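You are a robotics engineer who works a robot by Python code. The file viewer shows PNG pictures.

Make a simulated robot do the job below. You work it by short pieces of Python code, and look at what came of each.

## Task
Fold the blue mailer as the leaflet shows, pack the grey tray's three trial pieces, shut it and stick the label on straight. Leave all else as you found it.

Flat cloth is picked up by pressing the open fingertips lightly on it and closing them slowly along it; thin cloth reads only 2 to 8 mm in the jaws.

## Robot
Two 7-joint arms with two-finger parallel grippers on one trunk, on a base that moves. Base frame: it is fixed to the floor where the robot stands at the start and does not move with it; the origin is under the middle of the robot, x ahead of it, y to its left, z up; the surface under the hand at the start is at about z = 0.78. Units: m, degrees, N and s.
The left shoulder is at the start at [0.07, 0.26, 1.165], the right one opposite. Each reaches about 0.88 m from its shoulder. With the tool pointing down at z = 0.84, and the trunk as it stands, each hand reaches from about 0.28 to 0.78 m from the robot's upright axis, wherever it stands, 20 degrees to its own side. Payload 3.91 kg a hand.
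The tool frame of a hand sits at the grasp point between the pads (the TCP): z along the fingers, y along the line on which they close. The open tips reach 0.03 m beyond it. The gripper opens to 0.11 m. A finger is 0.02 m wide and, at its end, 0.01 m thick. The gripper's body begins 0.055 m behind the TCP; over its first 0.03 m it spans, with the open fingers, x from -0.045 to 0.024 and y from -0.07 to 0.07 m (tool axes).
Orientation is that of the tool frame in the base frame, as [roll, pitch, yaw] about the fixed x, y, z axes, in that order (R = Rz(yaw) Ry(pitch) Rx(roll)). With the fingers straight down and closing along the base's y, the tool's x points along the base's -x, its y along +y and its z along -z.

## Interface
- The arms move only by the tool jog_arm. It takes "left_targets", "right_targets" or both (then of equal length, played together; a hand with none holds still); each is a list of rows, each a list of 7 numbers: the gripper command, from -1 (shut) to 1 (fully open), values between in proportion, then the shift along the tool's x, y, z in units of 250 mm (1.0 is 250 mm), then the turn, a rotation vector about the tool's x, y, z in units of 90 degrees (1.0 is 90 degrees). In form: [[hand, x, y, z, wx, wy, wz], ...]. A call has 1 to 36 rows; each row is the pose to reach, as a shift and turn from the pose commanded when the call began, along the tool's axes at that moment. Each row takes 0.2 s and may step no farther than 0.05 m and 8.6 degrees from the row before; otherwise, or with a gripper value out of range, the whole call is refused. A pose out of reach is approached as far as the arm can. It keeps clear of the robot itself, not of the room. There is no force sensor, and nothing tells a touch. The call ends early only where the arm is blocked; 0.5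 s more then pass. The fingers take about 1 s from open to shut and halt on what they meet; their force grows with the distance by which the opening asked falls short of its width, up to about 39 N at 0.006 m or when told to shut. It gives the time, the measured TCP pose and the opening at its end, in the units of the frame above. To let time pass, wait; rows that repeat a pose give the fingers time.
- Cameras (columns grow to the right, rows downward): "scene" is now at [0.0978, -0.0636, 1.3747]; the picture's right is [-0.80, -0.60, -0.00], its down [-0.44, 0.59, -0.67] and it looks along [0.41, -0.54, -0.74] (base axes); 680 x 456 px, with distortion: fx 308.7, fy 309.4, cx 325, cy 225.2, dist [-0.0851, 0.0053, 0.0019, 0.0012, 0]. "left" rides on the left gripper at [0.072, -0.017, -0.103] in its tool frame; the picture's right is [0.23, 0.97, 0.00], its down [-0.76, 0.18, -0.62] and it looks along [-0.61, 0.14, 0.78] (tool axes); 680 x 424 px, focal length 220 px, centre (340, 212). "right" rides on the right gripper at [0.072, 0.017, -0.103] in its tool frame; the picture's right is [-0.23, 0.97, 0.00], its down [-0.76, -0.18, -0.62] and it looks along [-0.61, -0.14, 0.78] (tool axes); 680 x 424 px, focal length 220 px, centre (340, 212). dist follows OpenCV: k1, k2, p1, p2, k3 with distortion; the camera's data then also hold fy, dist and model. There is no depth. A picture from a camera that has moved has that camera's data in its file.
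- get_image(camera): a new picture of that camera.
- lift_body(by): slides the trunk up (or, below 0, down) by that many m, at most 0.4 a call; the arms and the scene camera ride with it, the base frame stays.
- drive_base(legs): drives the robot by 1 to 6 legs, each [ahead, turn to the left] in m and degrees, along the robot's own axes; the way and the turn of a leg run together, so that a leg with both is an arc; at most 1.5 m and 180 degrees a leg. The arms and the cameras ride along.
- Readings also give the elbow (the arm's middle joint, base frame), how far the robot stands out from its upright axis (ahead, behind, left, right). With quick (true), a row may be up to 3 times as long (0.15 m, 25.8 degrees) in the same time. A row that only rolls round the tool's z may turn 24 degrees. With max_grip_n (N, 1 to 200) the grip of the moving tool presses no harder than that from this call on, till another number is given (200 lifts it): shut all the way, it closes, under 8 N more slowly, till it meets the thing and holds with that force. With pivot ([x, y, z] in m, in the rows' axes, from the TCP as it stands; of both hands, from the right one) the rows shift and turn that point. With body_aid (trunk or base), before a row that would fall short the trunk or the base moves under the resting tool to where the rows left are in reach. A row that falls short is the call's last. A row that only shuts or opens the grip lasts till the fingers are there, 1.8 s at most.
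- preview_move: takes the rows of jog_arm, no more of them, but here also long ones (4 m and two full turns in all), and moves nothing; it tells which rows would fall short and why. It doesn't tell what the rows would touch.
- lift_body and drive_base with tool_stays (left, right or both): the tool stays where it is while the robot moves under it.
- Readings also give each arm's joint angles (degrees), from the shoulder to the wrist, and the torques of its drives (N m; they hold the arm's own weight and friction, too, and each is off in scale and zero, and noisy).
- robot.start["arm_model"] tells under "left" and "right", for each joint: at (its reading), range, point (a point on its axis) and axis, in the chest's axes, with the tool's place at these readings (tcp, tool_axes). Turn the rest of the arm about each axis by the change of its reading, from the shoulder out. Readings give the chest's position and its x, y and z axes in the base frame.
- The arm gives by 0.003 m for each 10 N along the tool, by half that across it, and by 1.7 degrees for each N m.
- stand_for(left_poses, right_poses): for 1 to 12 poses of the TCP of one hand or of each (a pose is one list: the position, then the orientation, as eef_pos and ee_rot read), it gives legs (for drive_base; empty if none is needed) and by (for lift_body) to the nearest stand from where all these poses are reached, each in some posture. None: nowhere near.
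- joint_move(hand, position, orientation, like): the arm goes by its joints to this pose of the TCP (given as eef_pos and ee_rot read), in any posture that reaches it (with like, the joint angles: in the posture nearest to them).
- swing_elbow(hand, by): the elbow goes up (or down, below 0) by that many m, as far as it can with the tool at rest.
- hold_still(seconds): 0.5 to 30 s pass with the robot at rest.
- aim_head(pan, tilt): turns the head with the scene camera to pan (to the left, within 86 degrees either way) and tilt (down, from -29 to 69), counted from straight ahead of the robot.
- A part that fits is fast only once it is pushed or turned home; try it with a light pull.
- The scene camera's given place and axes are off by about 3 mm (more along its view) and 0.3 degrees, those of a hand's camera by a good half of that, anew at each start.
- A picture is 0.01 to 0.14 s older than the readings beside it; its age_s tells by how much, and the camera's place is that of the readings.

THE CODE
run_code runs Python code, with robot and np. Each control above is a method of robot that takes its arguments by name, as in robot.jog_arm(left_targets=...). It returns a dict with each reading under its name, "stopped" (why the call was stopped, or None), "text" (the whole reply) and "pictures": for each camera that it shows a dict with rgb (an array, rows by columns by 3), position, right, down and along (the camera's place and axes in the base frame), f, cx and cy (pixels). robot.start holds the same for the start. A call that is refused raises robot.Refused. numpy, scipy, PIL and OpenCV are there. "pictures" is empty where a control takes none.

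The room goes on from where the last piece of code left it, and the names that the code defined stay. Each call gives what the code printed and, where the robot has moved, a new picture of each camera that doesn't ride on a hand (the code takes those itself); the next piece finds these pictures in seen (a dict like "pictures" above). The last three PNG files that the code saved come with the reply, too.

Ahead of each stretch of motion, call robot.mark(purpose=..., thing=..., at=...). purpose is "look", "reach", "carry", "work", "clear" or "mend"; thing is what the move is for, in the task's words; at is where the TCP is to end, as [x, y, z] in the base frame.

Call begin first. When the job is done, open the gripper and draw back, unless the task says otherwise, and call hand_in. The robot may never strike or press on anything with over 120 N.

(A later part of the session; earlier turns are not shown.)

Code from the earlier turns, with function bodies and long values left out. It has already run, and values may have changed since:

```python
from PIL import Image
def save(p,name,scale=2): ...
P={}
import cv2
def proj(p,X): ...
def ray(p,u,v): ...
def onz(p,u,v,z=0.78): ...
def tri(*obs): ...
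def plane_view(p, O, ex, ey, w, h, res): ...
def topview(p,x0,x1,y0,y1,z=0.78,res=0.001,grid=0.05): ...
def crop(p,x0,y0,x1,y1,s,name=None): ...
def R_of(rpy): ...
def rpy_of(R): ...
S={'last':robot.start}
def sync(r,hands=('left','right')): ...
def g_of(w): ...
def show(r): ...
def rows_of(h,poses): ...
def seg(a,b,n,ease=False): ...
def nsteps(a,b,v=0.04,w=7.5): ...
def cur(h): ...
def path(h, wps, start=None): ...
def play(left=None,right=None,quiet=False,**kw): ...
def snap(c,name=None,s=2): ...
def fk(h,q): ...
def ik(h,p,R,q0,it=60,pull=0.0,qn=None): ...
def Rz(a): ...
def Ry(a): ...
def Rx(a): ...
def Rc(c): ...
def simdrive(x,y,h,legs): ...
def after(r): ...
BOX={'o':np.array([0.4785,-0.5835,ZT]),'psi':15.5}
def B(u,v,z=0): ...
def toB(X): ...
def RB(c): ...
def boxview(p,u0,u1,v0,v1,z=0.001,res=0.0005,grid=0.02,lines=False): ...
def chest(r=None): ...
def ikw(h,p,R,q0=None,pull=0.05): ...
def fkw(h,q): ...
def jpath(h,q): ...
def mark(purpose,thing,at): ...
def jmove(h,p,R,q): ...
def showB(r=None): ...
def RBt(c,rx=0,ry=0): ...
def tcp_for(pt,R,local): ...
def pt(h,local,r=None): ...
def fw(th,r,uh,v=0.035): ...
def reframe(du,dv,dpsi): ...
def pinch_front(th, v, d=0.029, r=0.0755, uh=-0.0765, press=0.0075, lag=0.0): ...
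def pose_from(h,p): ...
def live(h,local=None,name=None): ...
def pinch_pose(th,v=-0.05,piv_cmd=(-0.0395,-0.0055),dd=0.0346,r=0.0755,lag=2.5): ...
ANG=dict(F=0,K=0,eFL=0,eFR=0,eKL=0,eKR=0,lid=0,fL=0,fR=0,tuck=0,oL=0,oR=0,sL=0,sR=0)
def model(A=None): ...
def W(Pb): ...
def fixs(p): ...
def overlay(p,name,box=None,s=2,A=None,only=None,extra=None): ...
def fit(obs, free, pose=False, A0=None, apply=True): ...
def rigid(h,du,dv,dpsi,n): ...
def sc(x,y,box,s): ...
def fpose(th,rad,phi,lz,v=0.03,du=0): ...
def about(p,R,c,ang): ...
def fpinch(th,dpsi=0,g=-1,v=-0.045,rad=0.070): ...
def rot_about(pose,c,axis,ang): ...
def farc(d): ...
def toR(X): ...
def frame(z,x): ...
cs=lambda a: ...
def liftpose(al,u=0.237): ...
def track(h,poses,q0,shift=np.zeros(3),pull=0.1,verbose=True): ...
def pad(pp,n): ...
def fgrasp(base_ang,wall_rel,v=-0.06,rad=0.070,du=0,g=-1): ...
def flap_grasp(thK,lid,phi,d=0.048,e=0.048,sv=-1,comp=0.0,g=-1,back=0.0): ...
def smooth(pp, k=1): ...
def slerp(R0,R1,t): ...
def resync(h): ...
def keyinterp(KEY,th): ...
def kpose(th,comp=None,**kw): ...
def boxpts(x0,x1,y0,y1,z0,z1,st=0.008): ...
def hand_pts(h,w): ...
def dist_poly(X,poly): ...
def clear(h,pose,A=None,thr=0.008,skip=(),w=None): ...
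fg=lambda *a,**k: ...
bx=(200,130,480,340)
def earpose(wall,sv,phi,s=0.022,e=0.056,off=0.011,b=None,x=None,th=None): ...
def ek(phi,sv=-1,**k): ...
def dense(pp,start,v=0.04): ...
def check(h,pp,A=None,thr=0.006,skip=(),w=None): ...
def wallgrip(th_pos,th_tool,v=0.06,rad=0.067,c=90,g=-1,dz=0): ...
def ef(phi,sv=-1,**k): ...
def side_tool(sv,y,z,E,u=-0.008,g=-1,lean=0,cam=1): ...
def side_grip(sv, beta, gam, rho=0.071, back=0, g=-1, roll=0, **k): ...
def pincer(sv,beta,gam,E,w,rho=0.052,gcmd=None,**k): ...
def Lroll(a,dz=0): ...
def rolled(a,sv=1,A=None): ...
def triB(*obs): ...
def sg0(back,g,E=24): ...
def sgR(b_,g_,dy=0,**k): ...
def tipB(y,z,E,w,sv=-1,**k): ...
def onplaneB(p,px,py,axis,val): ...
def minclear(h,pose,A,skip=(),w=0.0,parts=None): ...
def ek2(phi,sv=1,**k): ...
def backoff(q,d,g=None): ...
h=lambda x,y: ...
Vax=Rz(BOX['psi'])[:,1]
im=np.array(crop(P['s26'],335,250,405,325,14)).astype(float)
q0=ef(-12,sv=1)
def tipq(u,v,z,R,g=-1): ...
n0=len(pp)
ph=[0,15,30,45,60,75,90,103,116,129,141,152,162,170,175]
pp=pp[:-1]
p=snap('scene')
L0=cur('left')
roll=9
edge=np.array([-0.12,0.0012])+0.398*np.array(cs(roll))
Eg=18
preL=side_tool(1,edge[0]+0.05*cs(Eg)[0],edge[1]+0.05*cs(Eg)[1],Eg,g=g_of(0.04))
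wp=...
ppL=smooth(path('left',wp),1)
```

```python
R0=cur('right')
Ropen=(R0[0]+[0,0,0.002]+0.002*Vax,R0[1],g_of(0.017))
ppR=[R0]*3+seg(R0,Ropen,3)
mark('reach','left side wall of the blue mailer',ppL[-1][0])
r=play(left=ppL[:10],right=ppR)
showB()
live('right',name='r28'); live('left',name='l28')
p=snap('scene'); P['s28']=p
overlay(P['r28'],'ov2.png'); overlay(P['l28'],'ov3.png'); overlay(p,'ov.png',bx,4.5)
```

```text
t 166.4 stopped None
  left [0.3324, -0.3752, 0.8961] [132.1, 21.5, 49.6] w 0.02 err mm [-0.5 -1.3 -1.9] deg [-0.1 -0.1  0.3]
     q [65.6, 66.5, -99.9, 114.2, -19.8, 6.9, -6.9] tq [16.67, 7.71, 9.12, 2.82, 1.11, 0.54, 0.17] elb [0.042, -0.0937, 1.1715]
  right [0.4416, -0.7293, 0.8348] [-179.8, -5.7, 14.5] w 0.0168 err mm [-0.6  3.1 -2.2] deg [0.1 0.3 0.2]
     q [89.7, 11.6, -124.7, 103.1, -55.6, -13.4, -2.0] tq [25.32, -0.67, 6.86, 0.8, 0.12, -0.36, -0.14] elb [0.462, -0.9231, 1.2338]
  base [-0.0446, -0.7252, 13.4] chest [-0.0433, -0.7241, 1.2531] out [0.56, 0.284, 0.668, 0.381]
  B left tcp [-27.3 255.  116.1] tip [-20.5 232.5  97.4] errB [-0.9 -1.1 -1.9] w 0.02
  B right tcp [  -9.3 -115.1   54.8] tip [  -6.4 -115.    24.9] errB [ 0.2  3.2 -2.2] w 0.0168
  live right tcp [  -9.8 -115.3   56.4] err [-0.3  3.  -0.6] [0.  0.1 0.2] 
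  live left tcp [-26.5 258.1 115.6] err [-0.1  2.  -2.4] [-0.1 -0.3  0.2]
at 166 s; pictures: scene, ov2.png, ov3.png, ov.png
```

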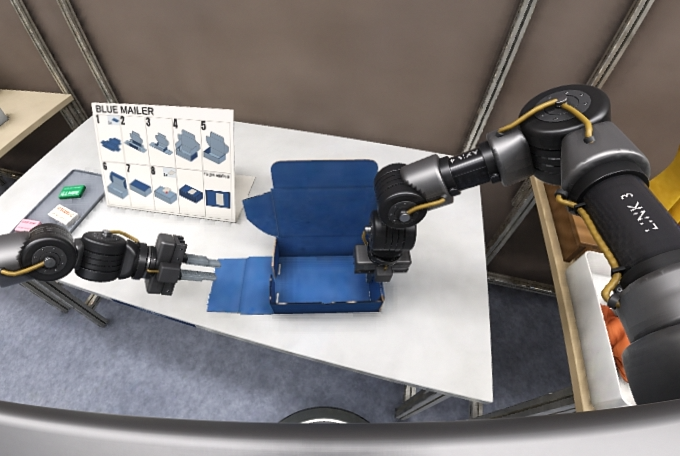

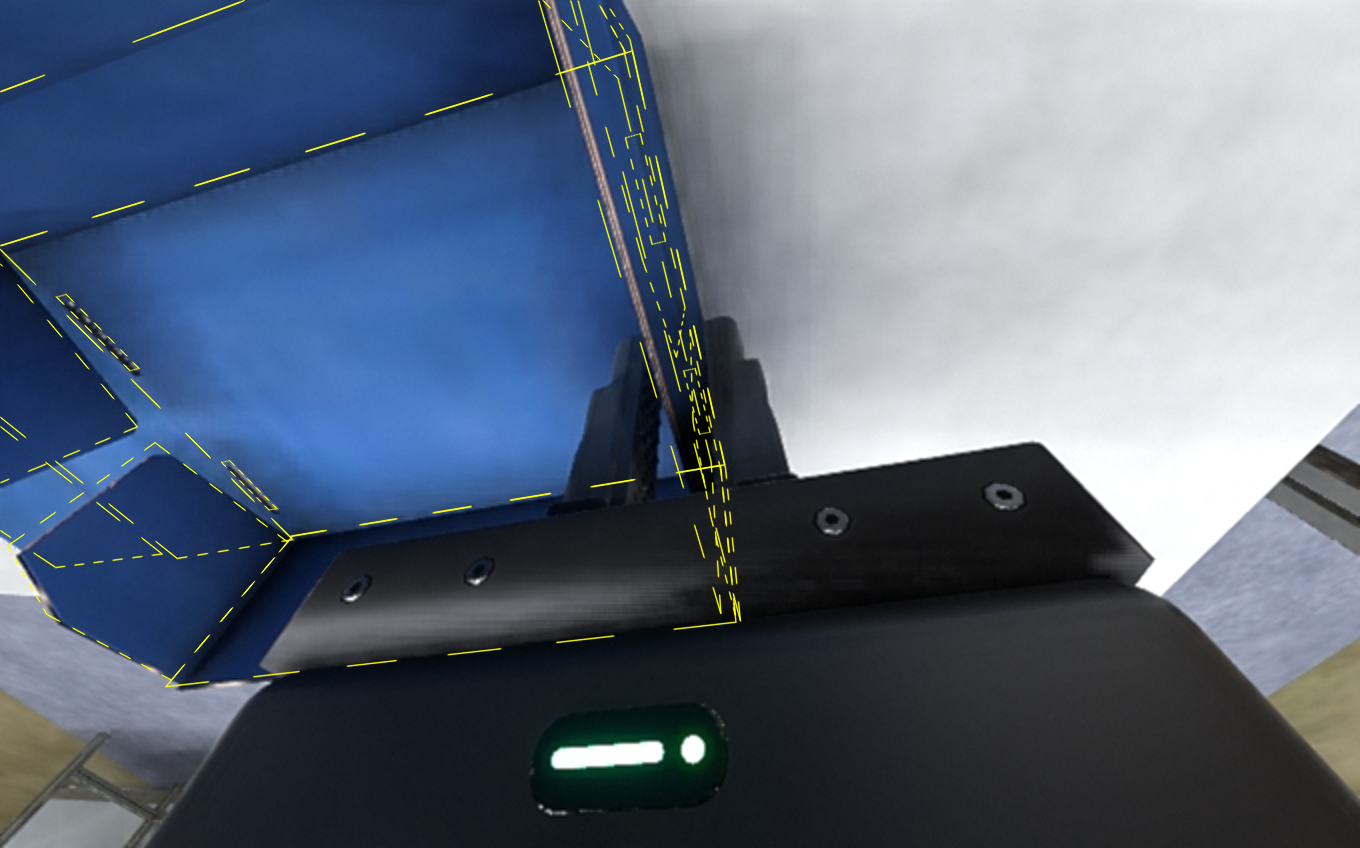

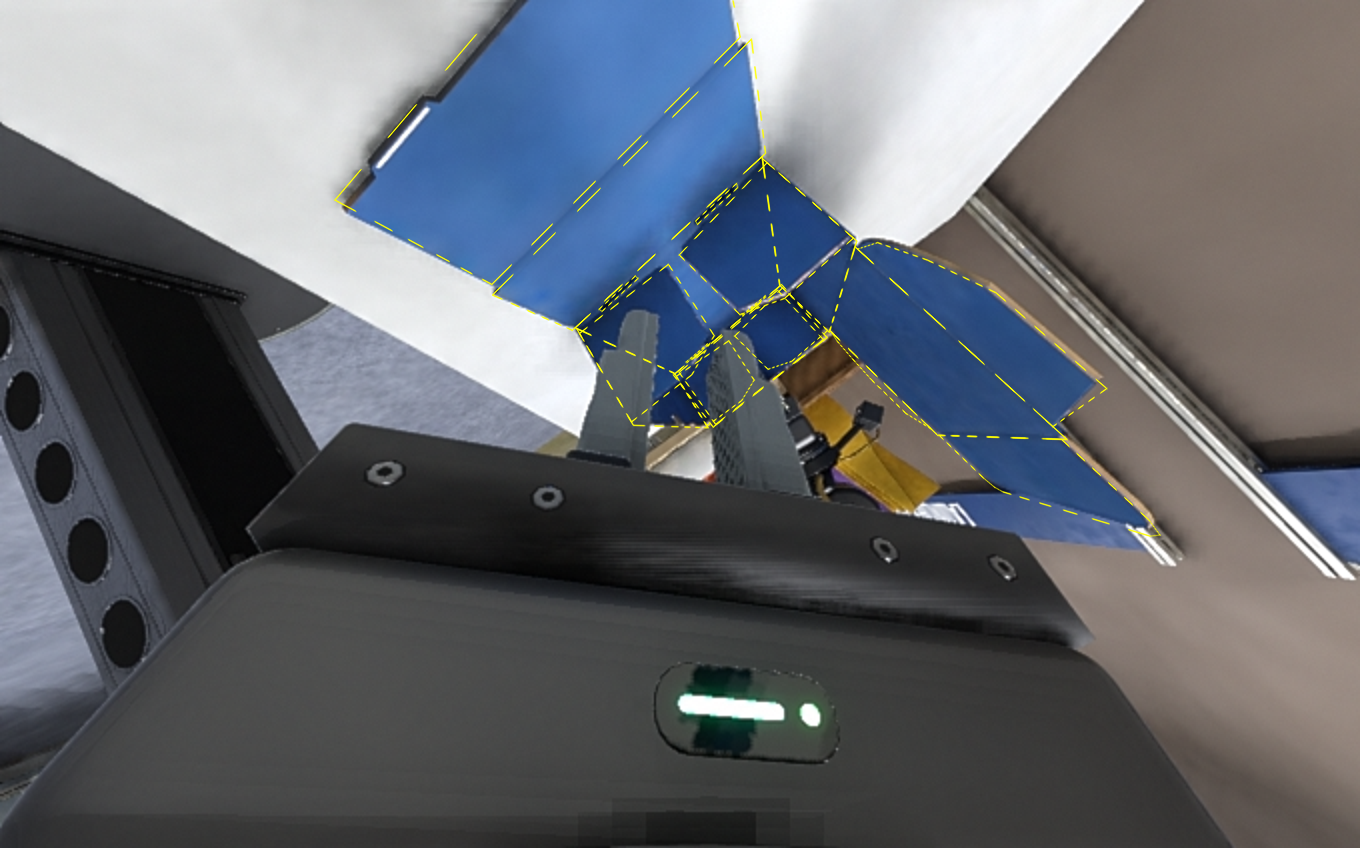

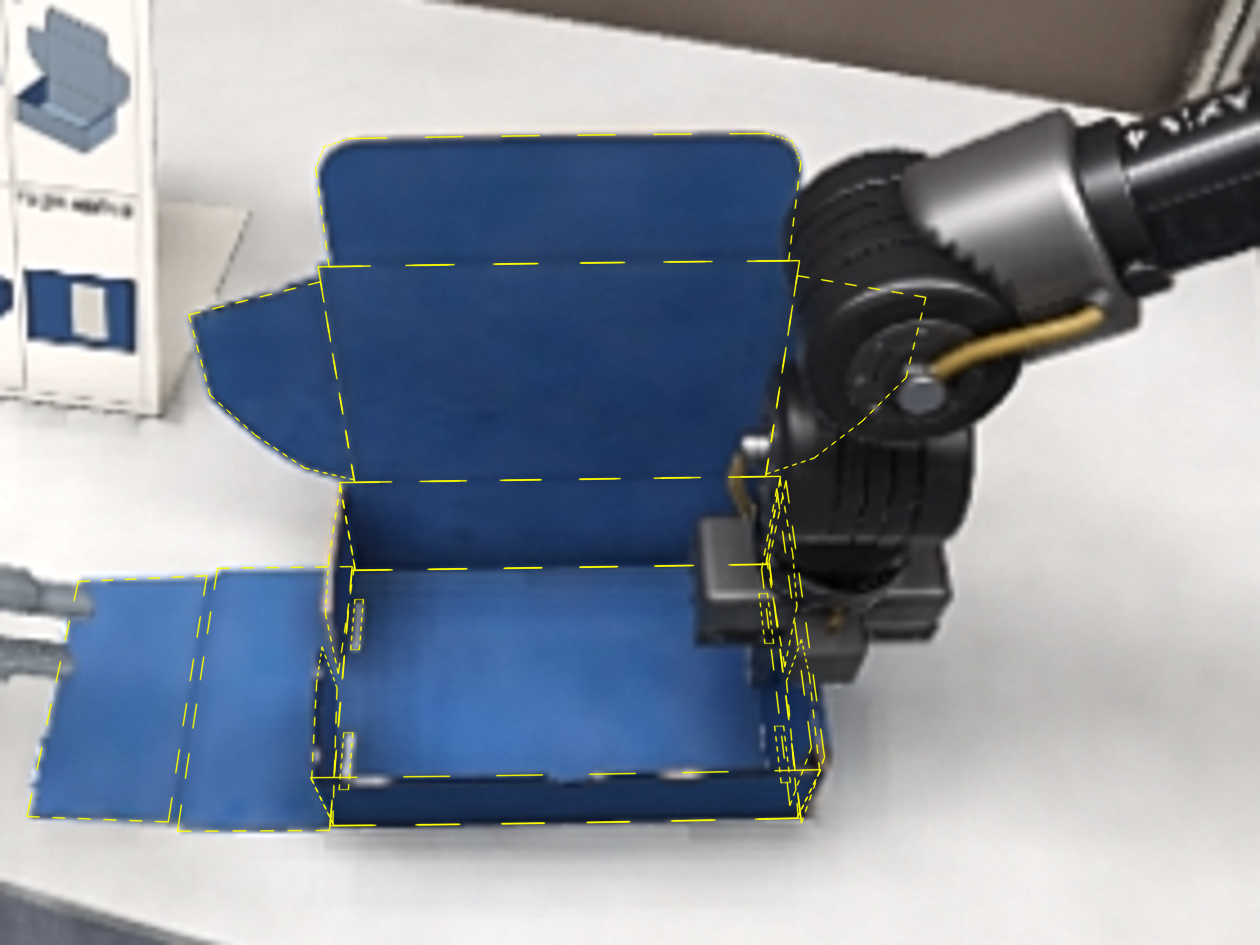

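```python
def palm(sv,L,u,zc,w,v=0.1172):
    # tool leans by L; lowest tip corner at height zc
    c,s=cs(L); tip=np.array([u,zc+0.01*s])
    return side_tool(sv,v,tip[1]+0.03*c,90,u=tip[0]-0.03*s,g=-1 if w is None else g_of(w),lean=L)
q1=palm(-1,22,0.006,0.012,0.0135,v=0.1195)
print(np.round(toB(q1[0])*1000,1),minclear('right',q1,{},skip=('iR','oR','eFR','eKR','base'),w=0.013,parts=('body','cam','wrist')))
pp=seg(cur('right'),q1,4)
mark('work','right side wall of the blue mailer',q1[0])
r=play(right=pp,max_grip_n=12,quiet=True)
showB(); print(r['right_joint torques'])
live('right',local=[-0.01,0,0.03],name='r29')
p=snap('scene'); P['s29']=p
overlay(P['r29'],'ov2.png'); overlay(p,'ov.png',bx,4.5)
```

```text
[  -5.2 -119.5   43.6] (np.float64(0.015108867967477834), 'body/F')
  B left tcp [-27.6 254.7 116.1] tip [-20.7 232.3  97.4] errB [-1.1 -1.4 -1.9] w 0.02
  B right tcp [  -3.2 -116.3   42.2] tip [   7.1 -116.1   14. ] errB [ 2.   3.2 -1.4] w 0.0164
[25.06, -0.86, 6.32, 1.79, -0.01, -0.67, 0.02]
  live right tcp [  -3.8 -116.4   41.8] err [ 1.4  3.1 -1.7] [0.4 0.2 0.3] ('pt', array([  -2.8, -116.2,   10.2]))
at 168 s; pictures: scene, r29.png, ov2.png, ov.png
```

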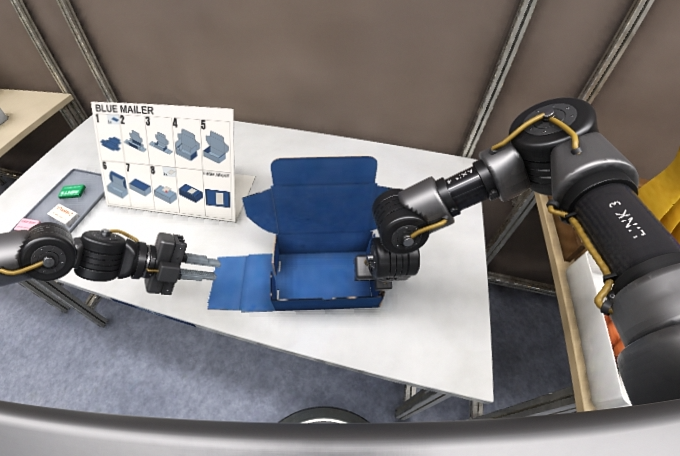

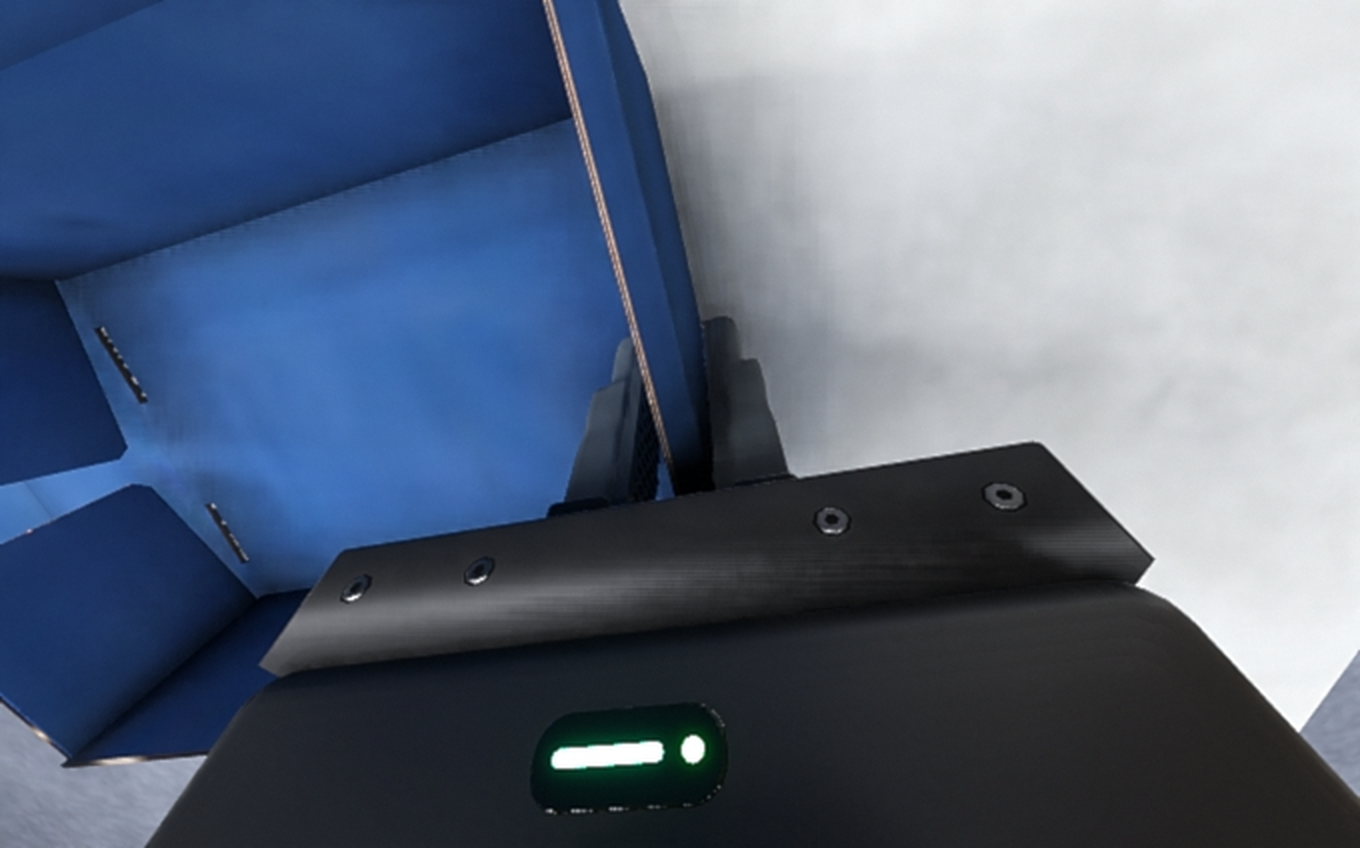

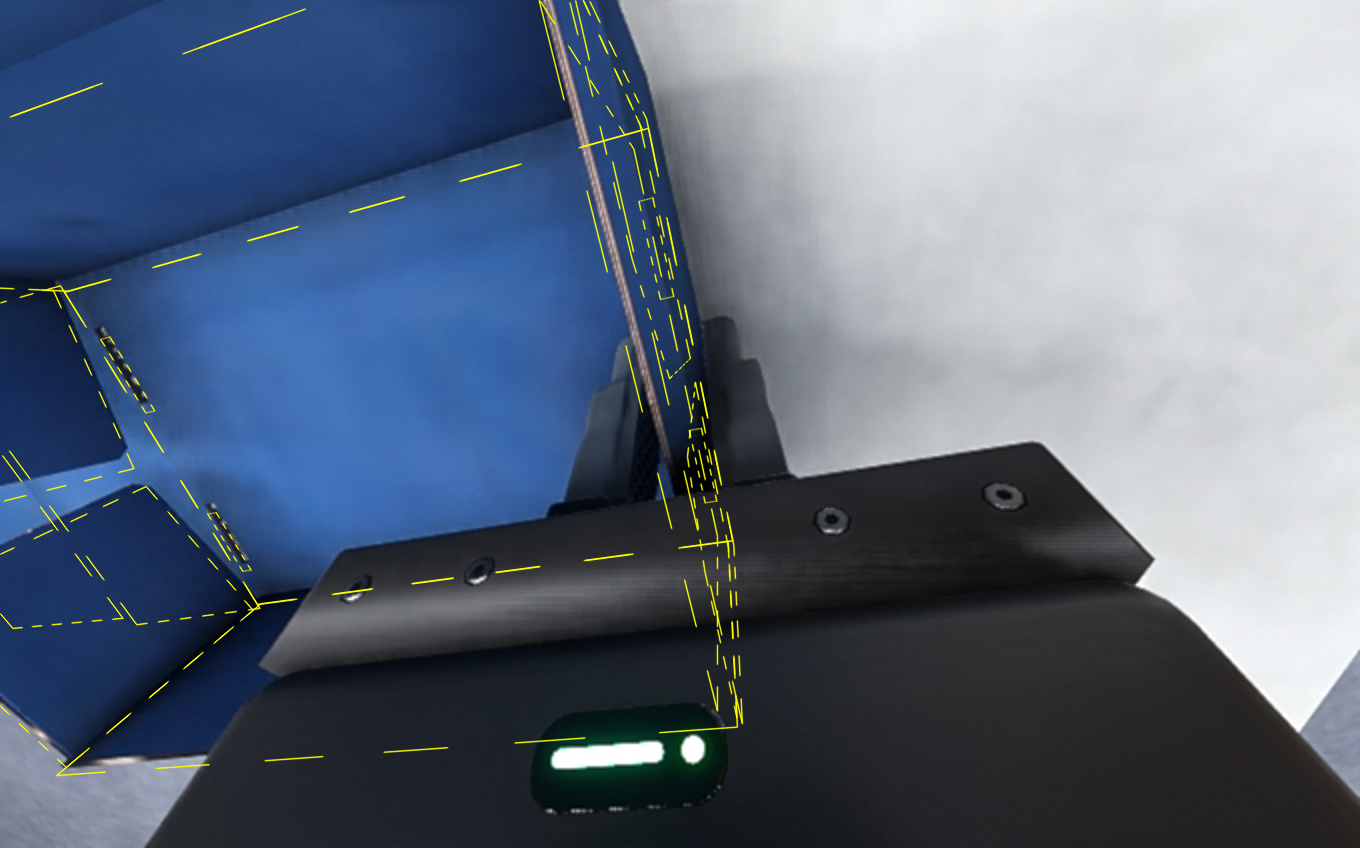

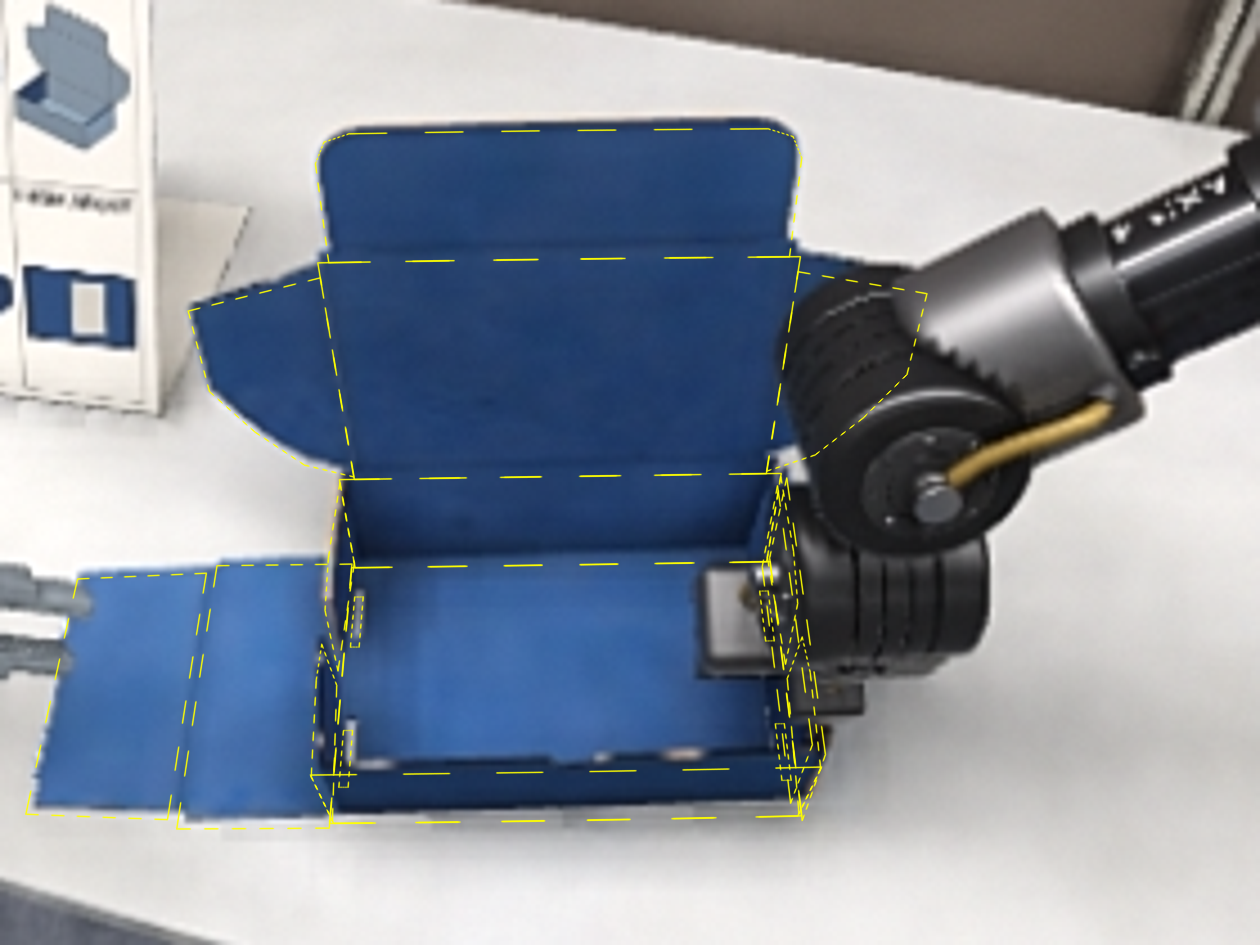

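```python
reframe(0.008,0,0.6); Uax=Rz(BOX['psi'])[:,0]; Vax=Rz(BOX['psi'])[:,1]
R0=cur('right')
r=play(right=[(R0[0],R0[1],-1)],max_grip_n=15,quiet=True); print(r['time_s'],r['right_width'])
if r['right_width']<0.0098:
    R0=cur('right'); q=(R0[0]+[0,0,-0.016],R0[1],-1)
    r=play(right=seg(R0,q,3),max_grip_n=12,quiet=True)
showB(); print(r['right_joint torques']); print(r['text'][-700:])
live('right',local=[-0.01,0,0.03],name='r30')
p=snap('scene'); P['s30']=p
overlay(P['r30'],'ov2.png'); overlay(p,'ov.png',bx,4.5)
```

```text
169.1 0.0085
  B left tcp [-35.1 256.  116.2] tip [-28.5 233.5  97.5] errB [-3.4 -0.5 -1.8] w 0.02
  B right tcp [ -13.8 -116.8   37.6] tip [  -3.4 -116.7    9.4] errB [ 0.7  2.6 10. ] w 0.0087
[6.33, -0.39, -0.84, 1.94, 0.55, 2.23, -0.07]
.5, 8.97, 2.7, 1.05, 0.57, 0.13]
left_elbow: [0.0443, -0.0941, 1.1784]
right_eef_pos: [0.4467, -0.7298, 0.8176]
right_ee_rot: [-179.8, -20.2, 14.9]
right_width: 0.0087
right_joint angles: [85.5, 11.6, -125.6, 107.5, -56.2, -34.6, 1.5]
right_joint torques: [6.33, -0.39, -0.84, 1.94, 0.55, 2.23, -0.07]
right_elbow: [0.4613, -0.9234, 1.2055]
right joints allow a turn about the tool's z of: [180.0, -180.0]
trunk travel left (down, up): [-0.763, 0.177]
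robot x, y, heading: [-0.0445, -0.7252, 13.4]
stands out: [0.531, 0.284, 0.669, 0.381]
chest position: [-0.0464, -0.7235, 1.2518]
chest axes: [[0.9728, 0.2315, 0.0022], [-0.2315, 0.9728, -0.0007], [-0.0023, 0.0002, 1.0]]
head pan, tilt: [0.0, 52.0]
  live right tcp [ -13.7 -116.3   39. ] err [ 0.7  3.1 11.5] [0.2 0.2 0.5] ('pt', array([ -12.7, -116.2,    7.4]))
at 170 s; pictures: scene, r30.png, ov2.png, ov.png
```

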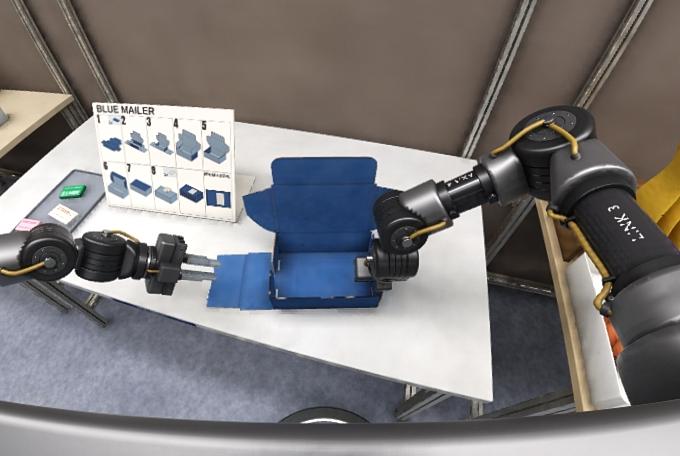

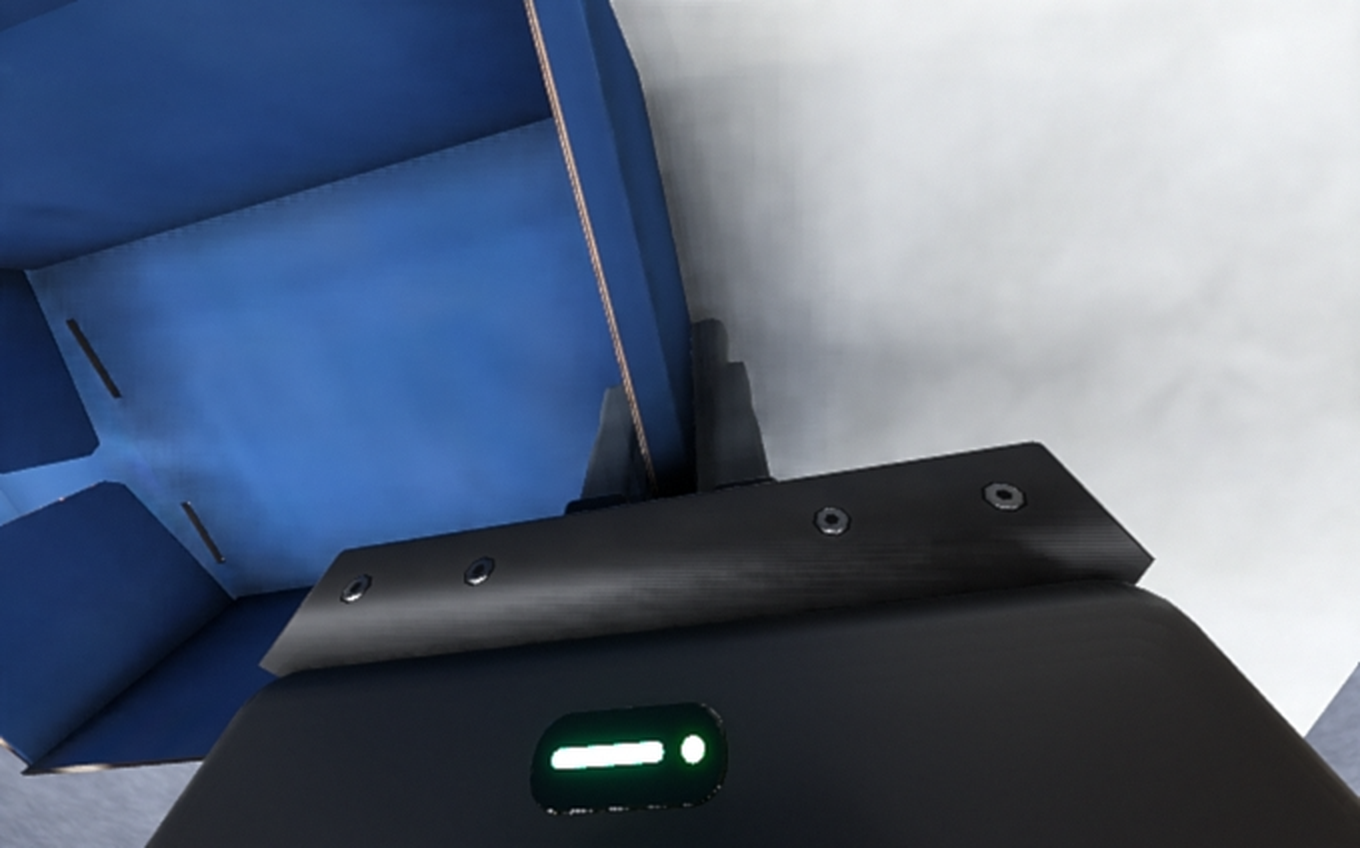

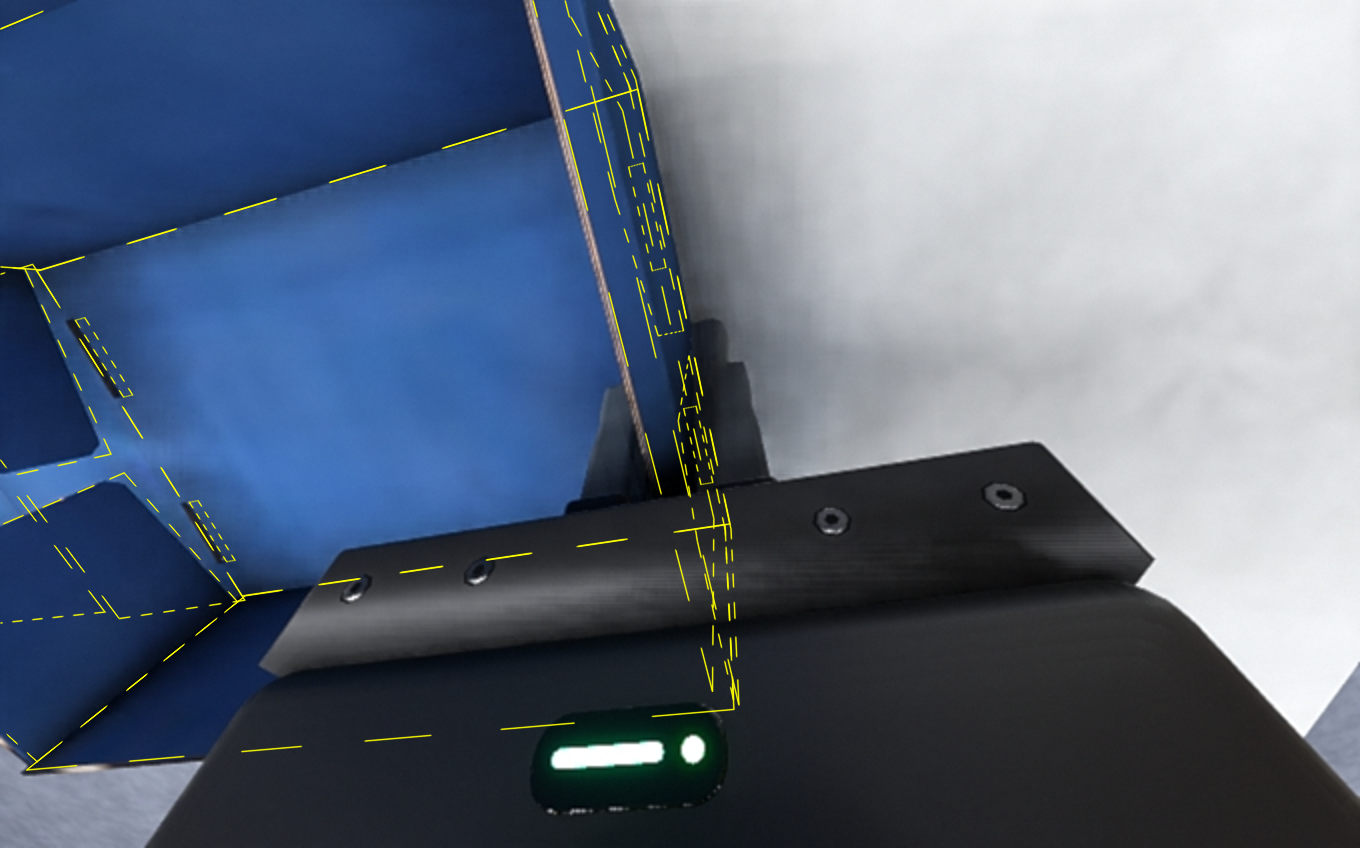

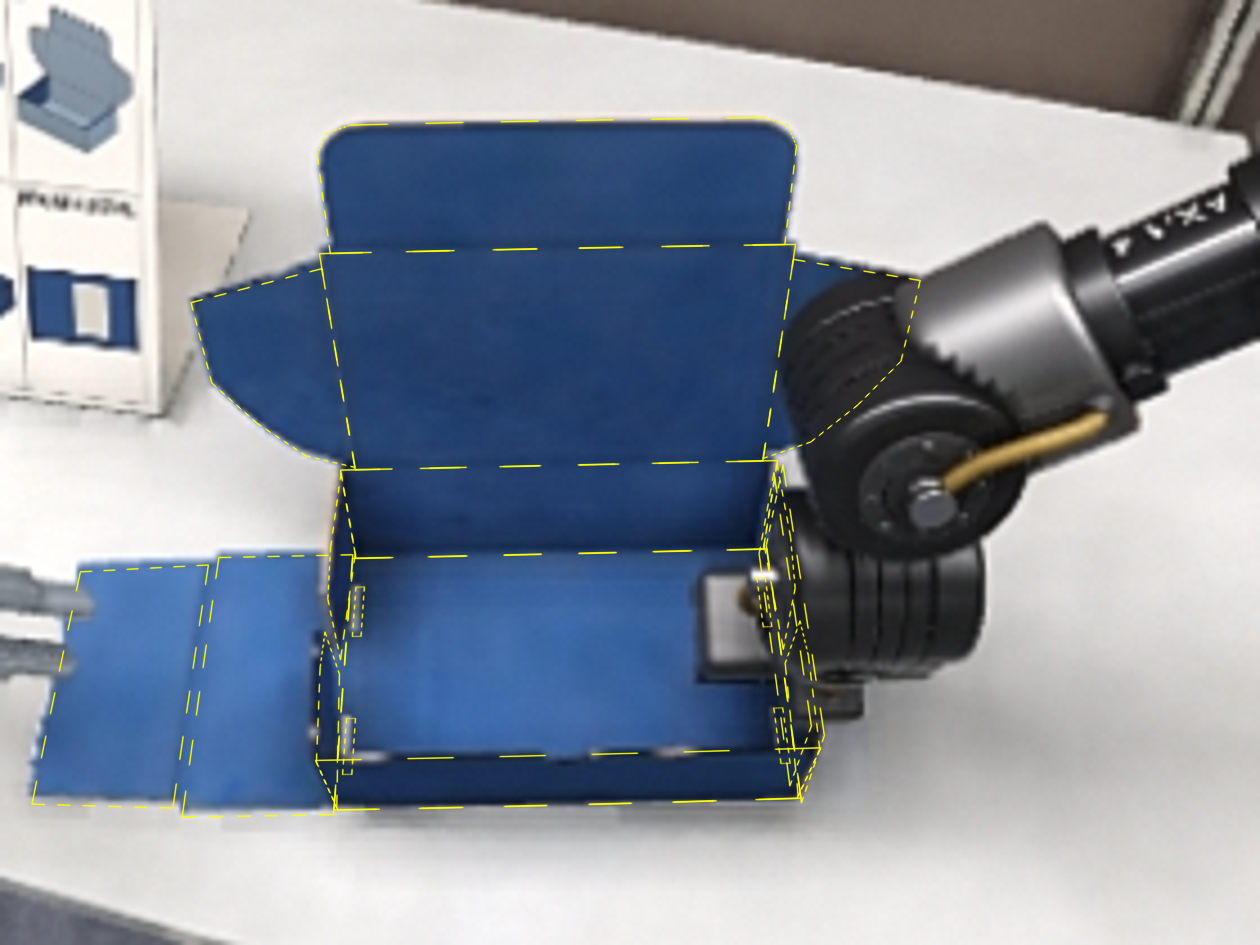

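```python
R0=cur('right'); q=(R0[0]+[0,0,0.006],R0[1],g_of(0.019)); q2=(R0[0]+[0,0,0.013],R0[1],g_of(0.019))
r=play(right=[q,q,q2],max_grip_n=200,quiet=True)
showB(); print(r['right_joint torques'])
live('right',local=[-0.01,0,0.03],name='r31')
p=snap('scene'); P['s31']=p
l=snap('left'); P['l31']=l
im=np.array(crop(p,335,240,405,315,14)).astype(float); Image.fromarray(np.clip((im/255)**0.7*255*1.1,0,255).astype(np.uint8)).save('c2.png')
im=Image.new('RGB',(1500,900))
for i,pp_ in enumerate((P['l28'],l)):
    a=np.array(crop(pp_,345,125,420,215,10)).astype(float); im.paste(Image.fromarray(np.clip((a/255)**0.6*255*1.1,0,255).astype(np.uint8)),(750*i,0))
im.save('c1.png')
```

```text
B left tcp [-33.5 255.9 115.8] tip [-26.9 233.4  97.1] errB [-1.8 -0.6 -2.2] w 0.02
  B right tcp [ -15.5 -117.3   40.2] tip [  -5.3 -117.2   12. ] errB [-1.   2.  -0.4] w 0.0192
[22.88, -0.4, 5.67, 1.47, 0.01, -0.63, -0.07]
  live right tcp [ -15.2 -115.9   41.1] err [-0.7  3.5  0.5] [0.4 0.3 0.3] ('pt', array([ -14.2, -115.7,    9.5]))
at 171 s; pictures: scene, r31.png, c2.png, c1.png
```

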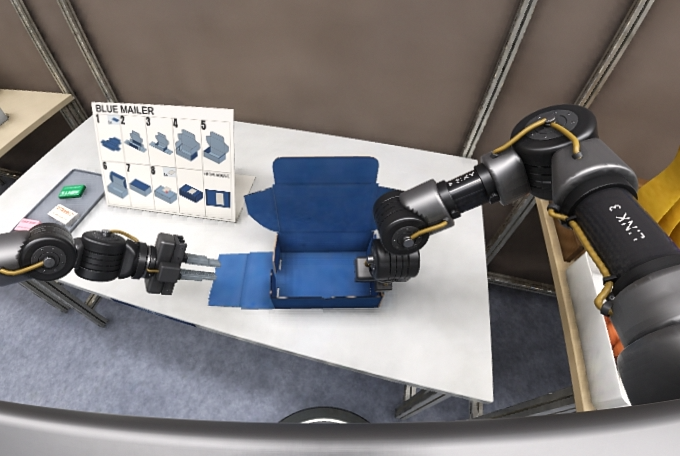

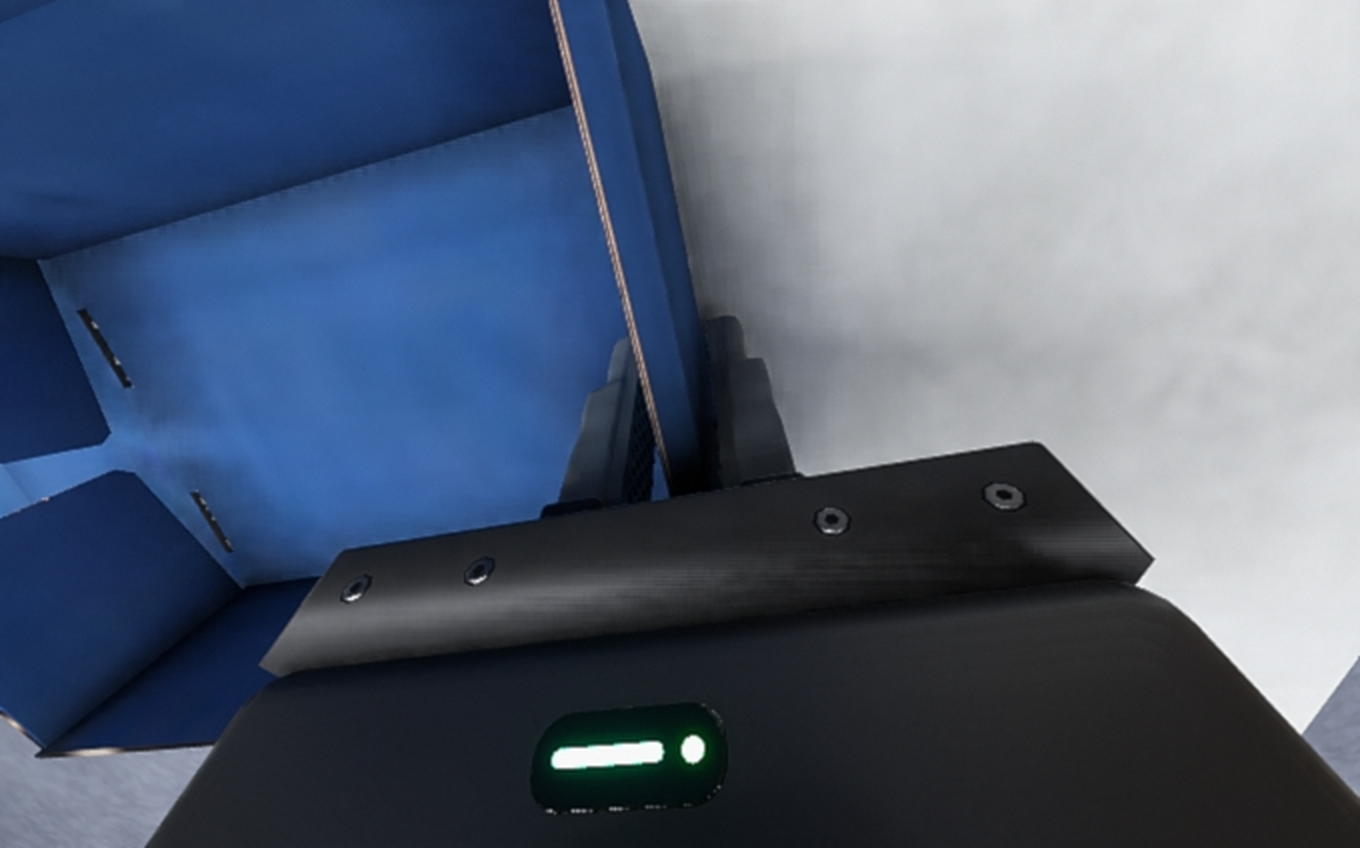

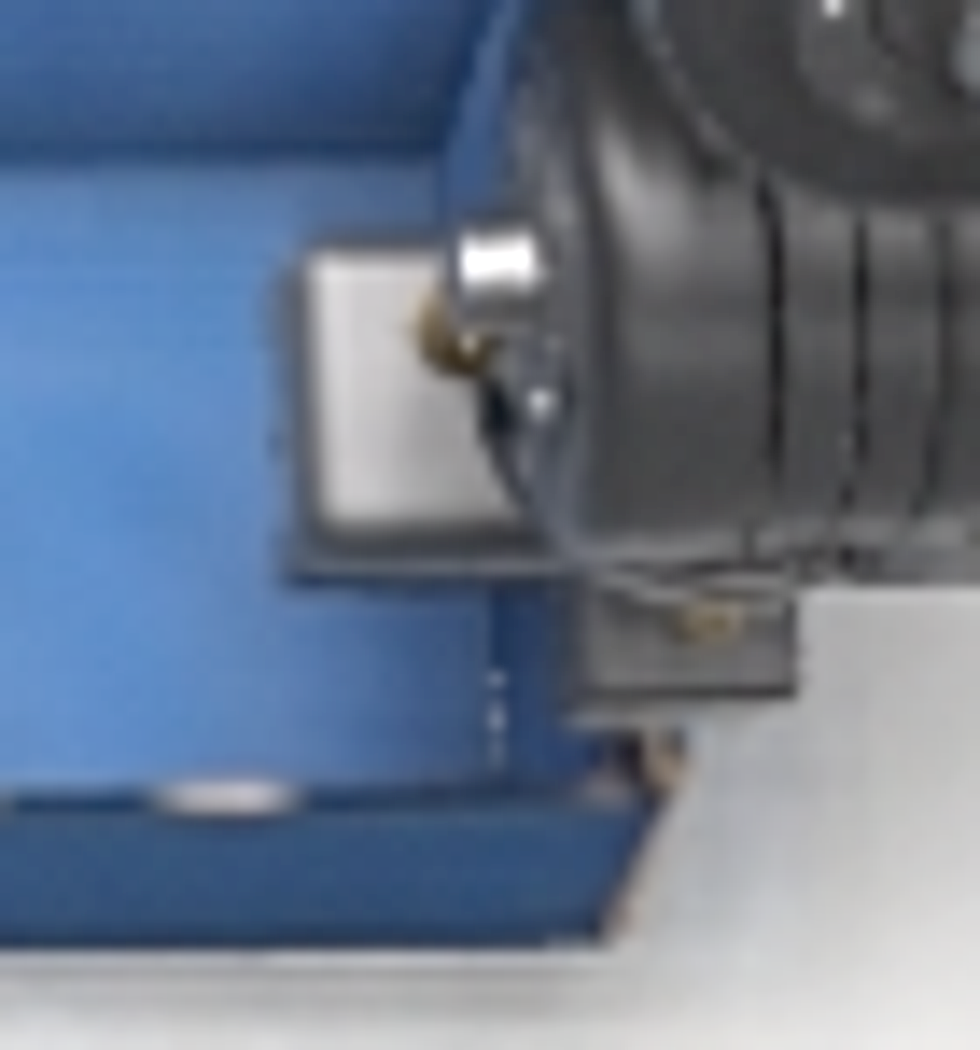

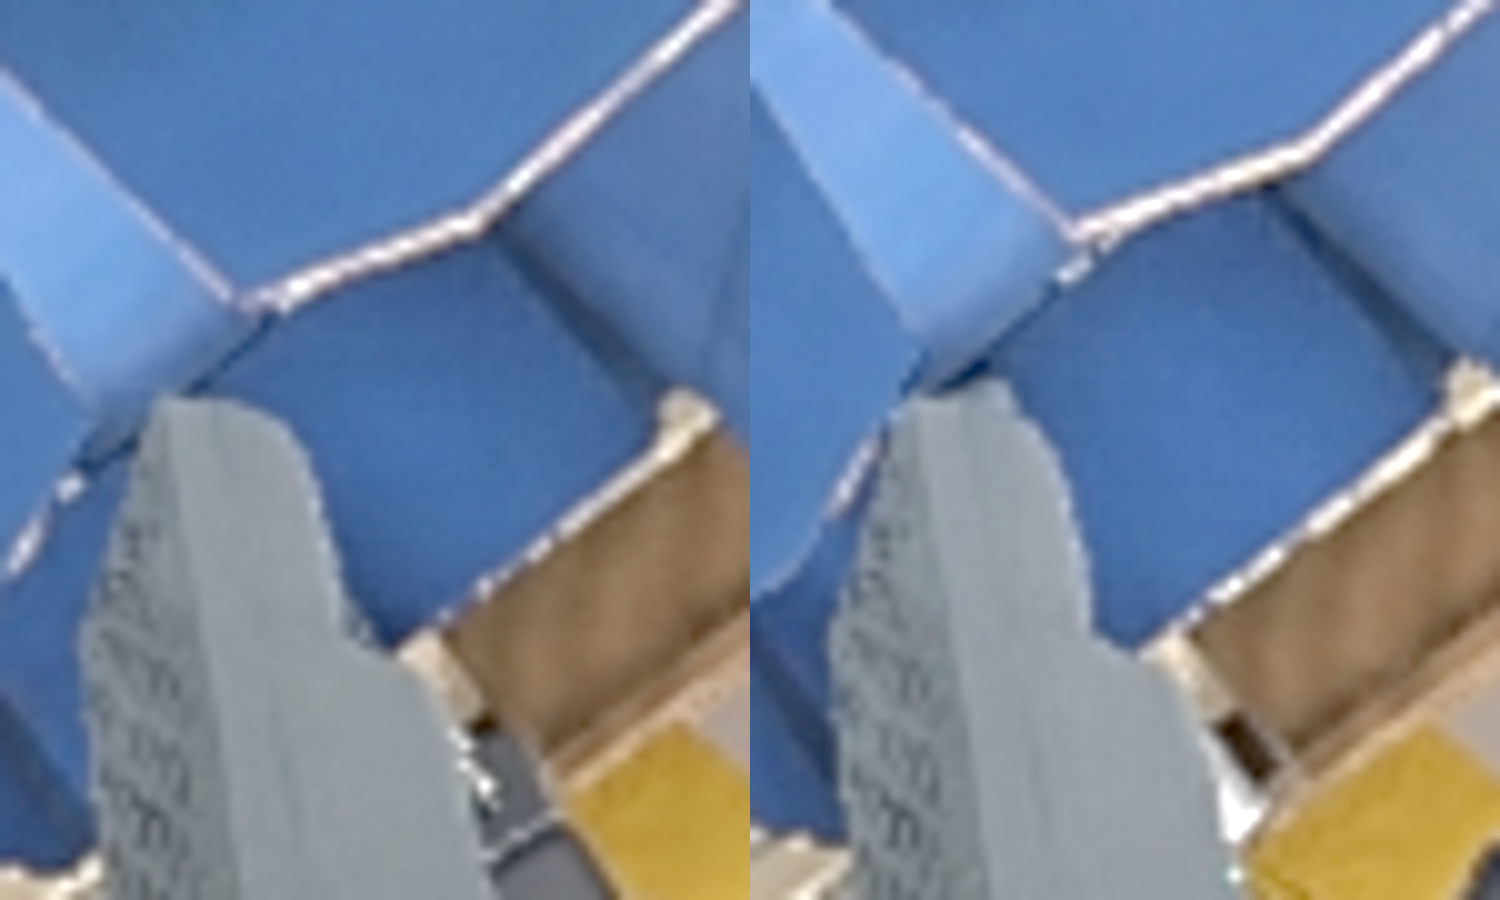

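```python
def edge_profile(p,z,u,v0,v1,res=0.0002,du=0.006):
    vs=np.arange(v0,v1,res); us=np.linspace(u-du,u+du,15)
    X=np.array([[B(a,b,z) for b in vs] for a in us]); uv=proj(fixs(p),X).astype(np.float32)
    im=cv2.remap(p['rgb'],uv[...,0],uv[...,1],cv2.INTER_CUBIC).astype(float).mean(0)
    return vs,im
for nm in ('r25','r27','r28','r29','r30','r31'):
    p=P[nm]; x,R=pose_from('right',p)
    vs,im=edge_profile(p,0.080,0.03,-0.13,-0.095); k=im[:,0]-im[:,2]*0.8; k[im[:,2]>im[:,0]*1.05]=-99; i=np.argmax(np.where(im[:,0]>im[:,2]*1.08,im[:,0],0))
    vs2,im2=edge_profile(p,0.0,0.05,-0.135,-0.105); bl=im2[:,2]/np.maximum(im2[:,0],1); j=np.argmax(bl>1.5)
    print(nm,'tcp v',round(toB(x)[1]*1000,1),'stripe v',round(vs[i]*1000,1),'foot v',round(vs2[j]*1000,1),'diff',round((vs[i]-vs2[j])*1000,1))
for nm in ('s25','s26','s27','s28','s29','s30','s31'):
    p=P[nm]
    vs,im=edge_profile(p,0.003,-0.035 if nm<'s29' else -0.038,-0.125,-0.09,du=0.008); i=np.argmax(im[:,0]*(vs>-0.12))
    vs2,im2=edge_profile(p,0.0,0.04,0.10,0.135,du=0.008); j=np.argmax(im2[:,0])
    print(nm,'tab v',round(vs[i]*1000,1),np.round(im[i]),'left slot v',round(vs2[j]*1000,1),'diff',round((vs2[j]-vs[i])*1000,1))
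```

```text
r25 tcp v -118.8 stripe v -116.6 foot v -123.8 diff 7.2
r27 tcp v -116.8 stripe v -114.4 foot v -121.6 diff 7.2
r28 tcp v -115.1 stripe v -117.0 foot v -124.0 diff 7.0
r29 tcp v -116.3 stripe v -117.2 foot v -123.8 diff 6.6
r30 tcp v -116.3 stripe v -114.0 foot v -121.2 diff 7.2
r31 tcp v -115.9 stripe v -117.0 foot v -124.2 diff 7.2
s25 tab v -113.6 [56. 70. 98.] left slot v 113.6 diff 227.2
s26 tab v -112.2 [45. 58. 81.] left slot v 131.4 diff 243.6
s27 tab v -112.0 [57. 71. 95.] left slot v 124.4 diff 236.4
s28 tab v -104.4 [ 60.  78. 112.] left slot v 131.6 diff 236.0
s29 tab v -107.8 [42. 56. 82.] left slot v 113.6 diff 221.4
s30 tab v -111.2 [49. 58. 76.] left slot v 116.4 diff 227.6
s31 tab v -106.6 [40. 52. 76.] left slot v 112.6 diff 219.2
at 171 s; pictures: none, as the robot has not moved
```

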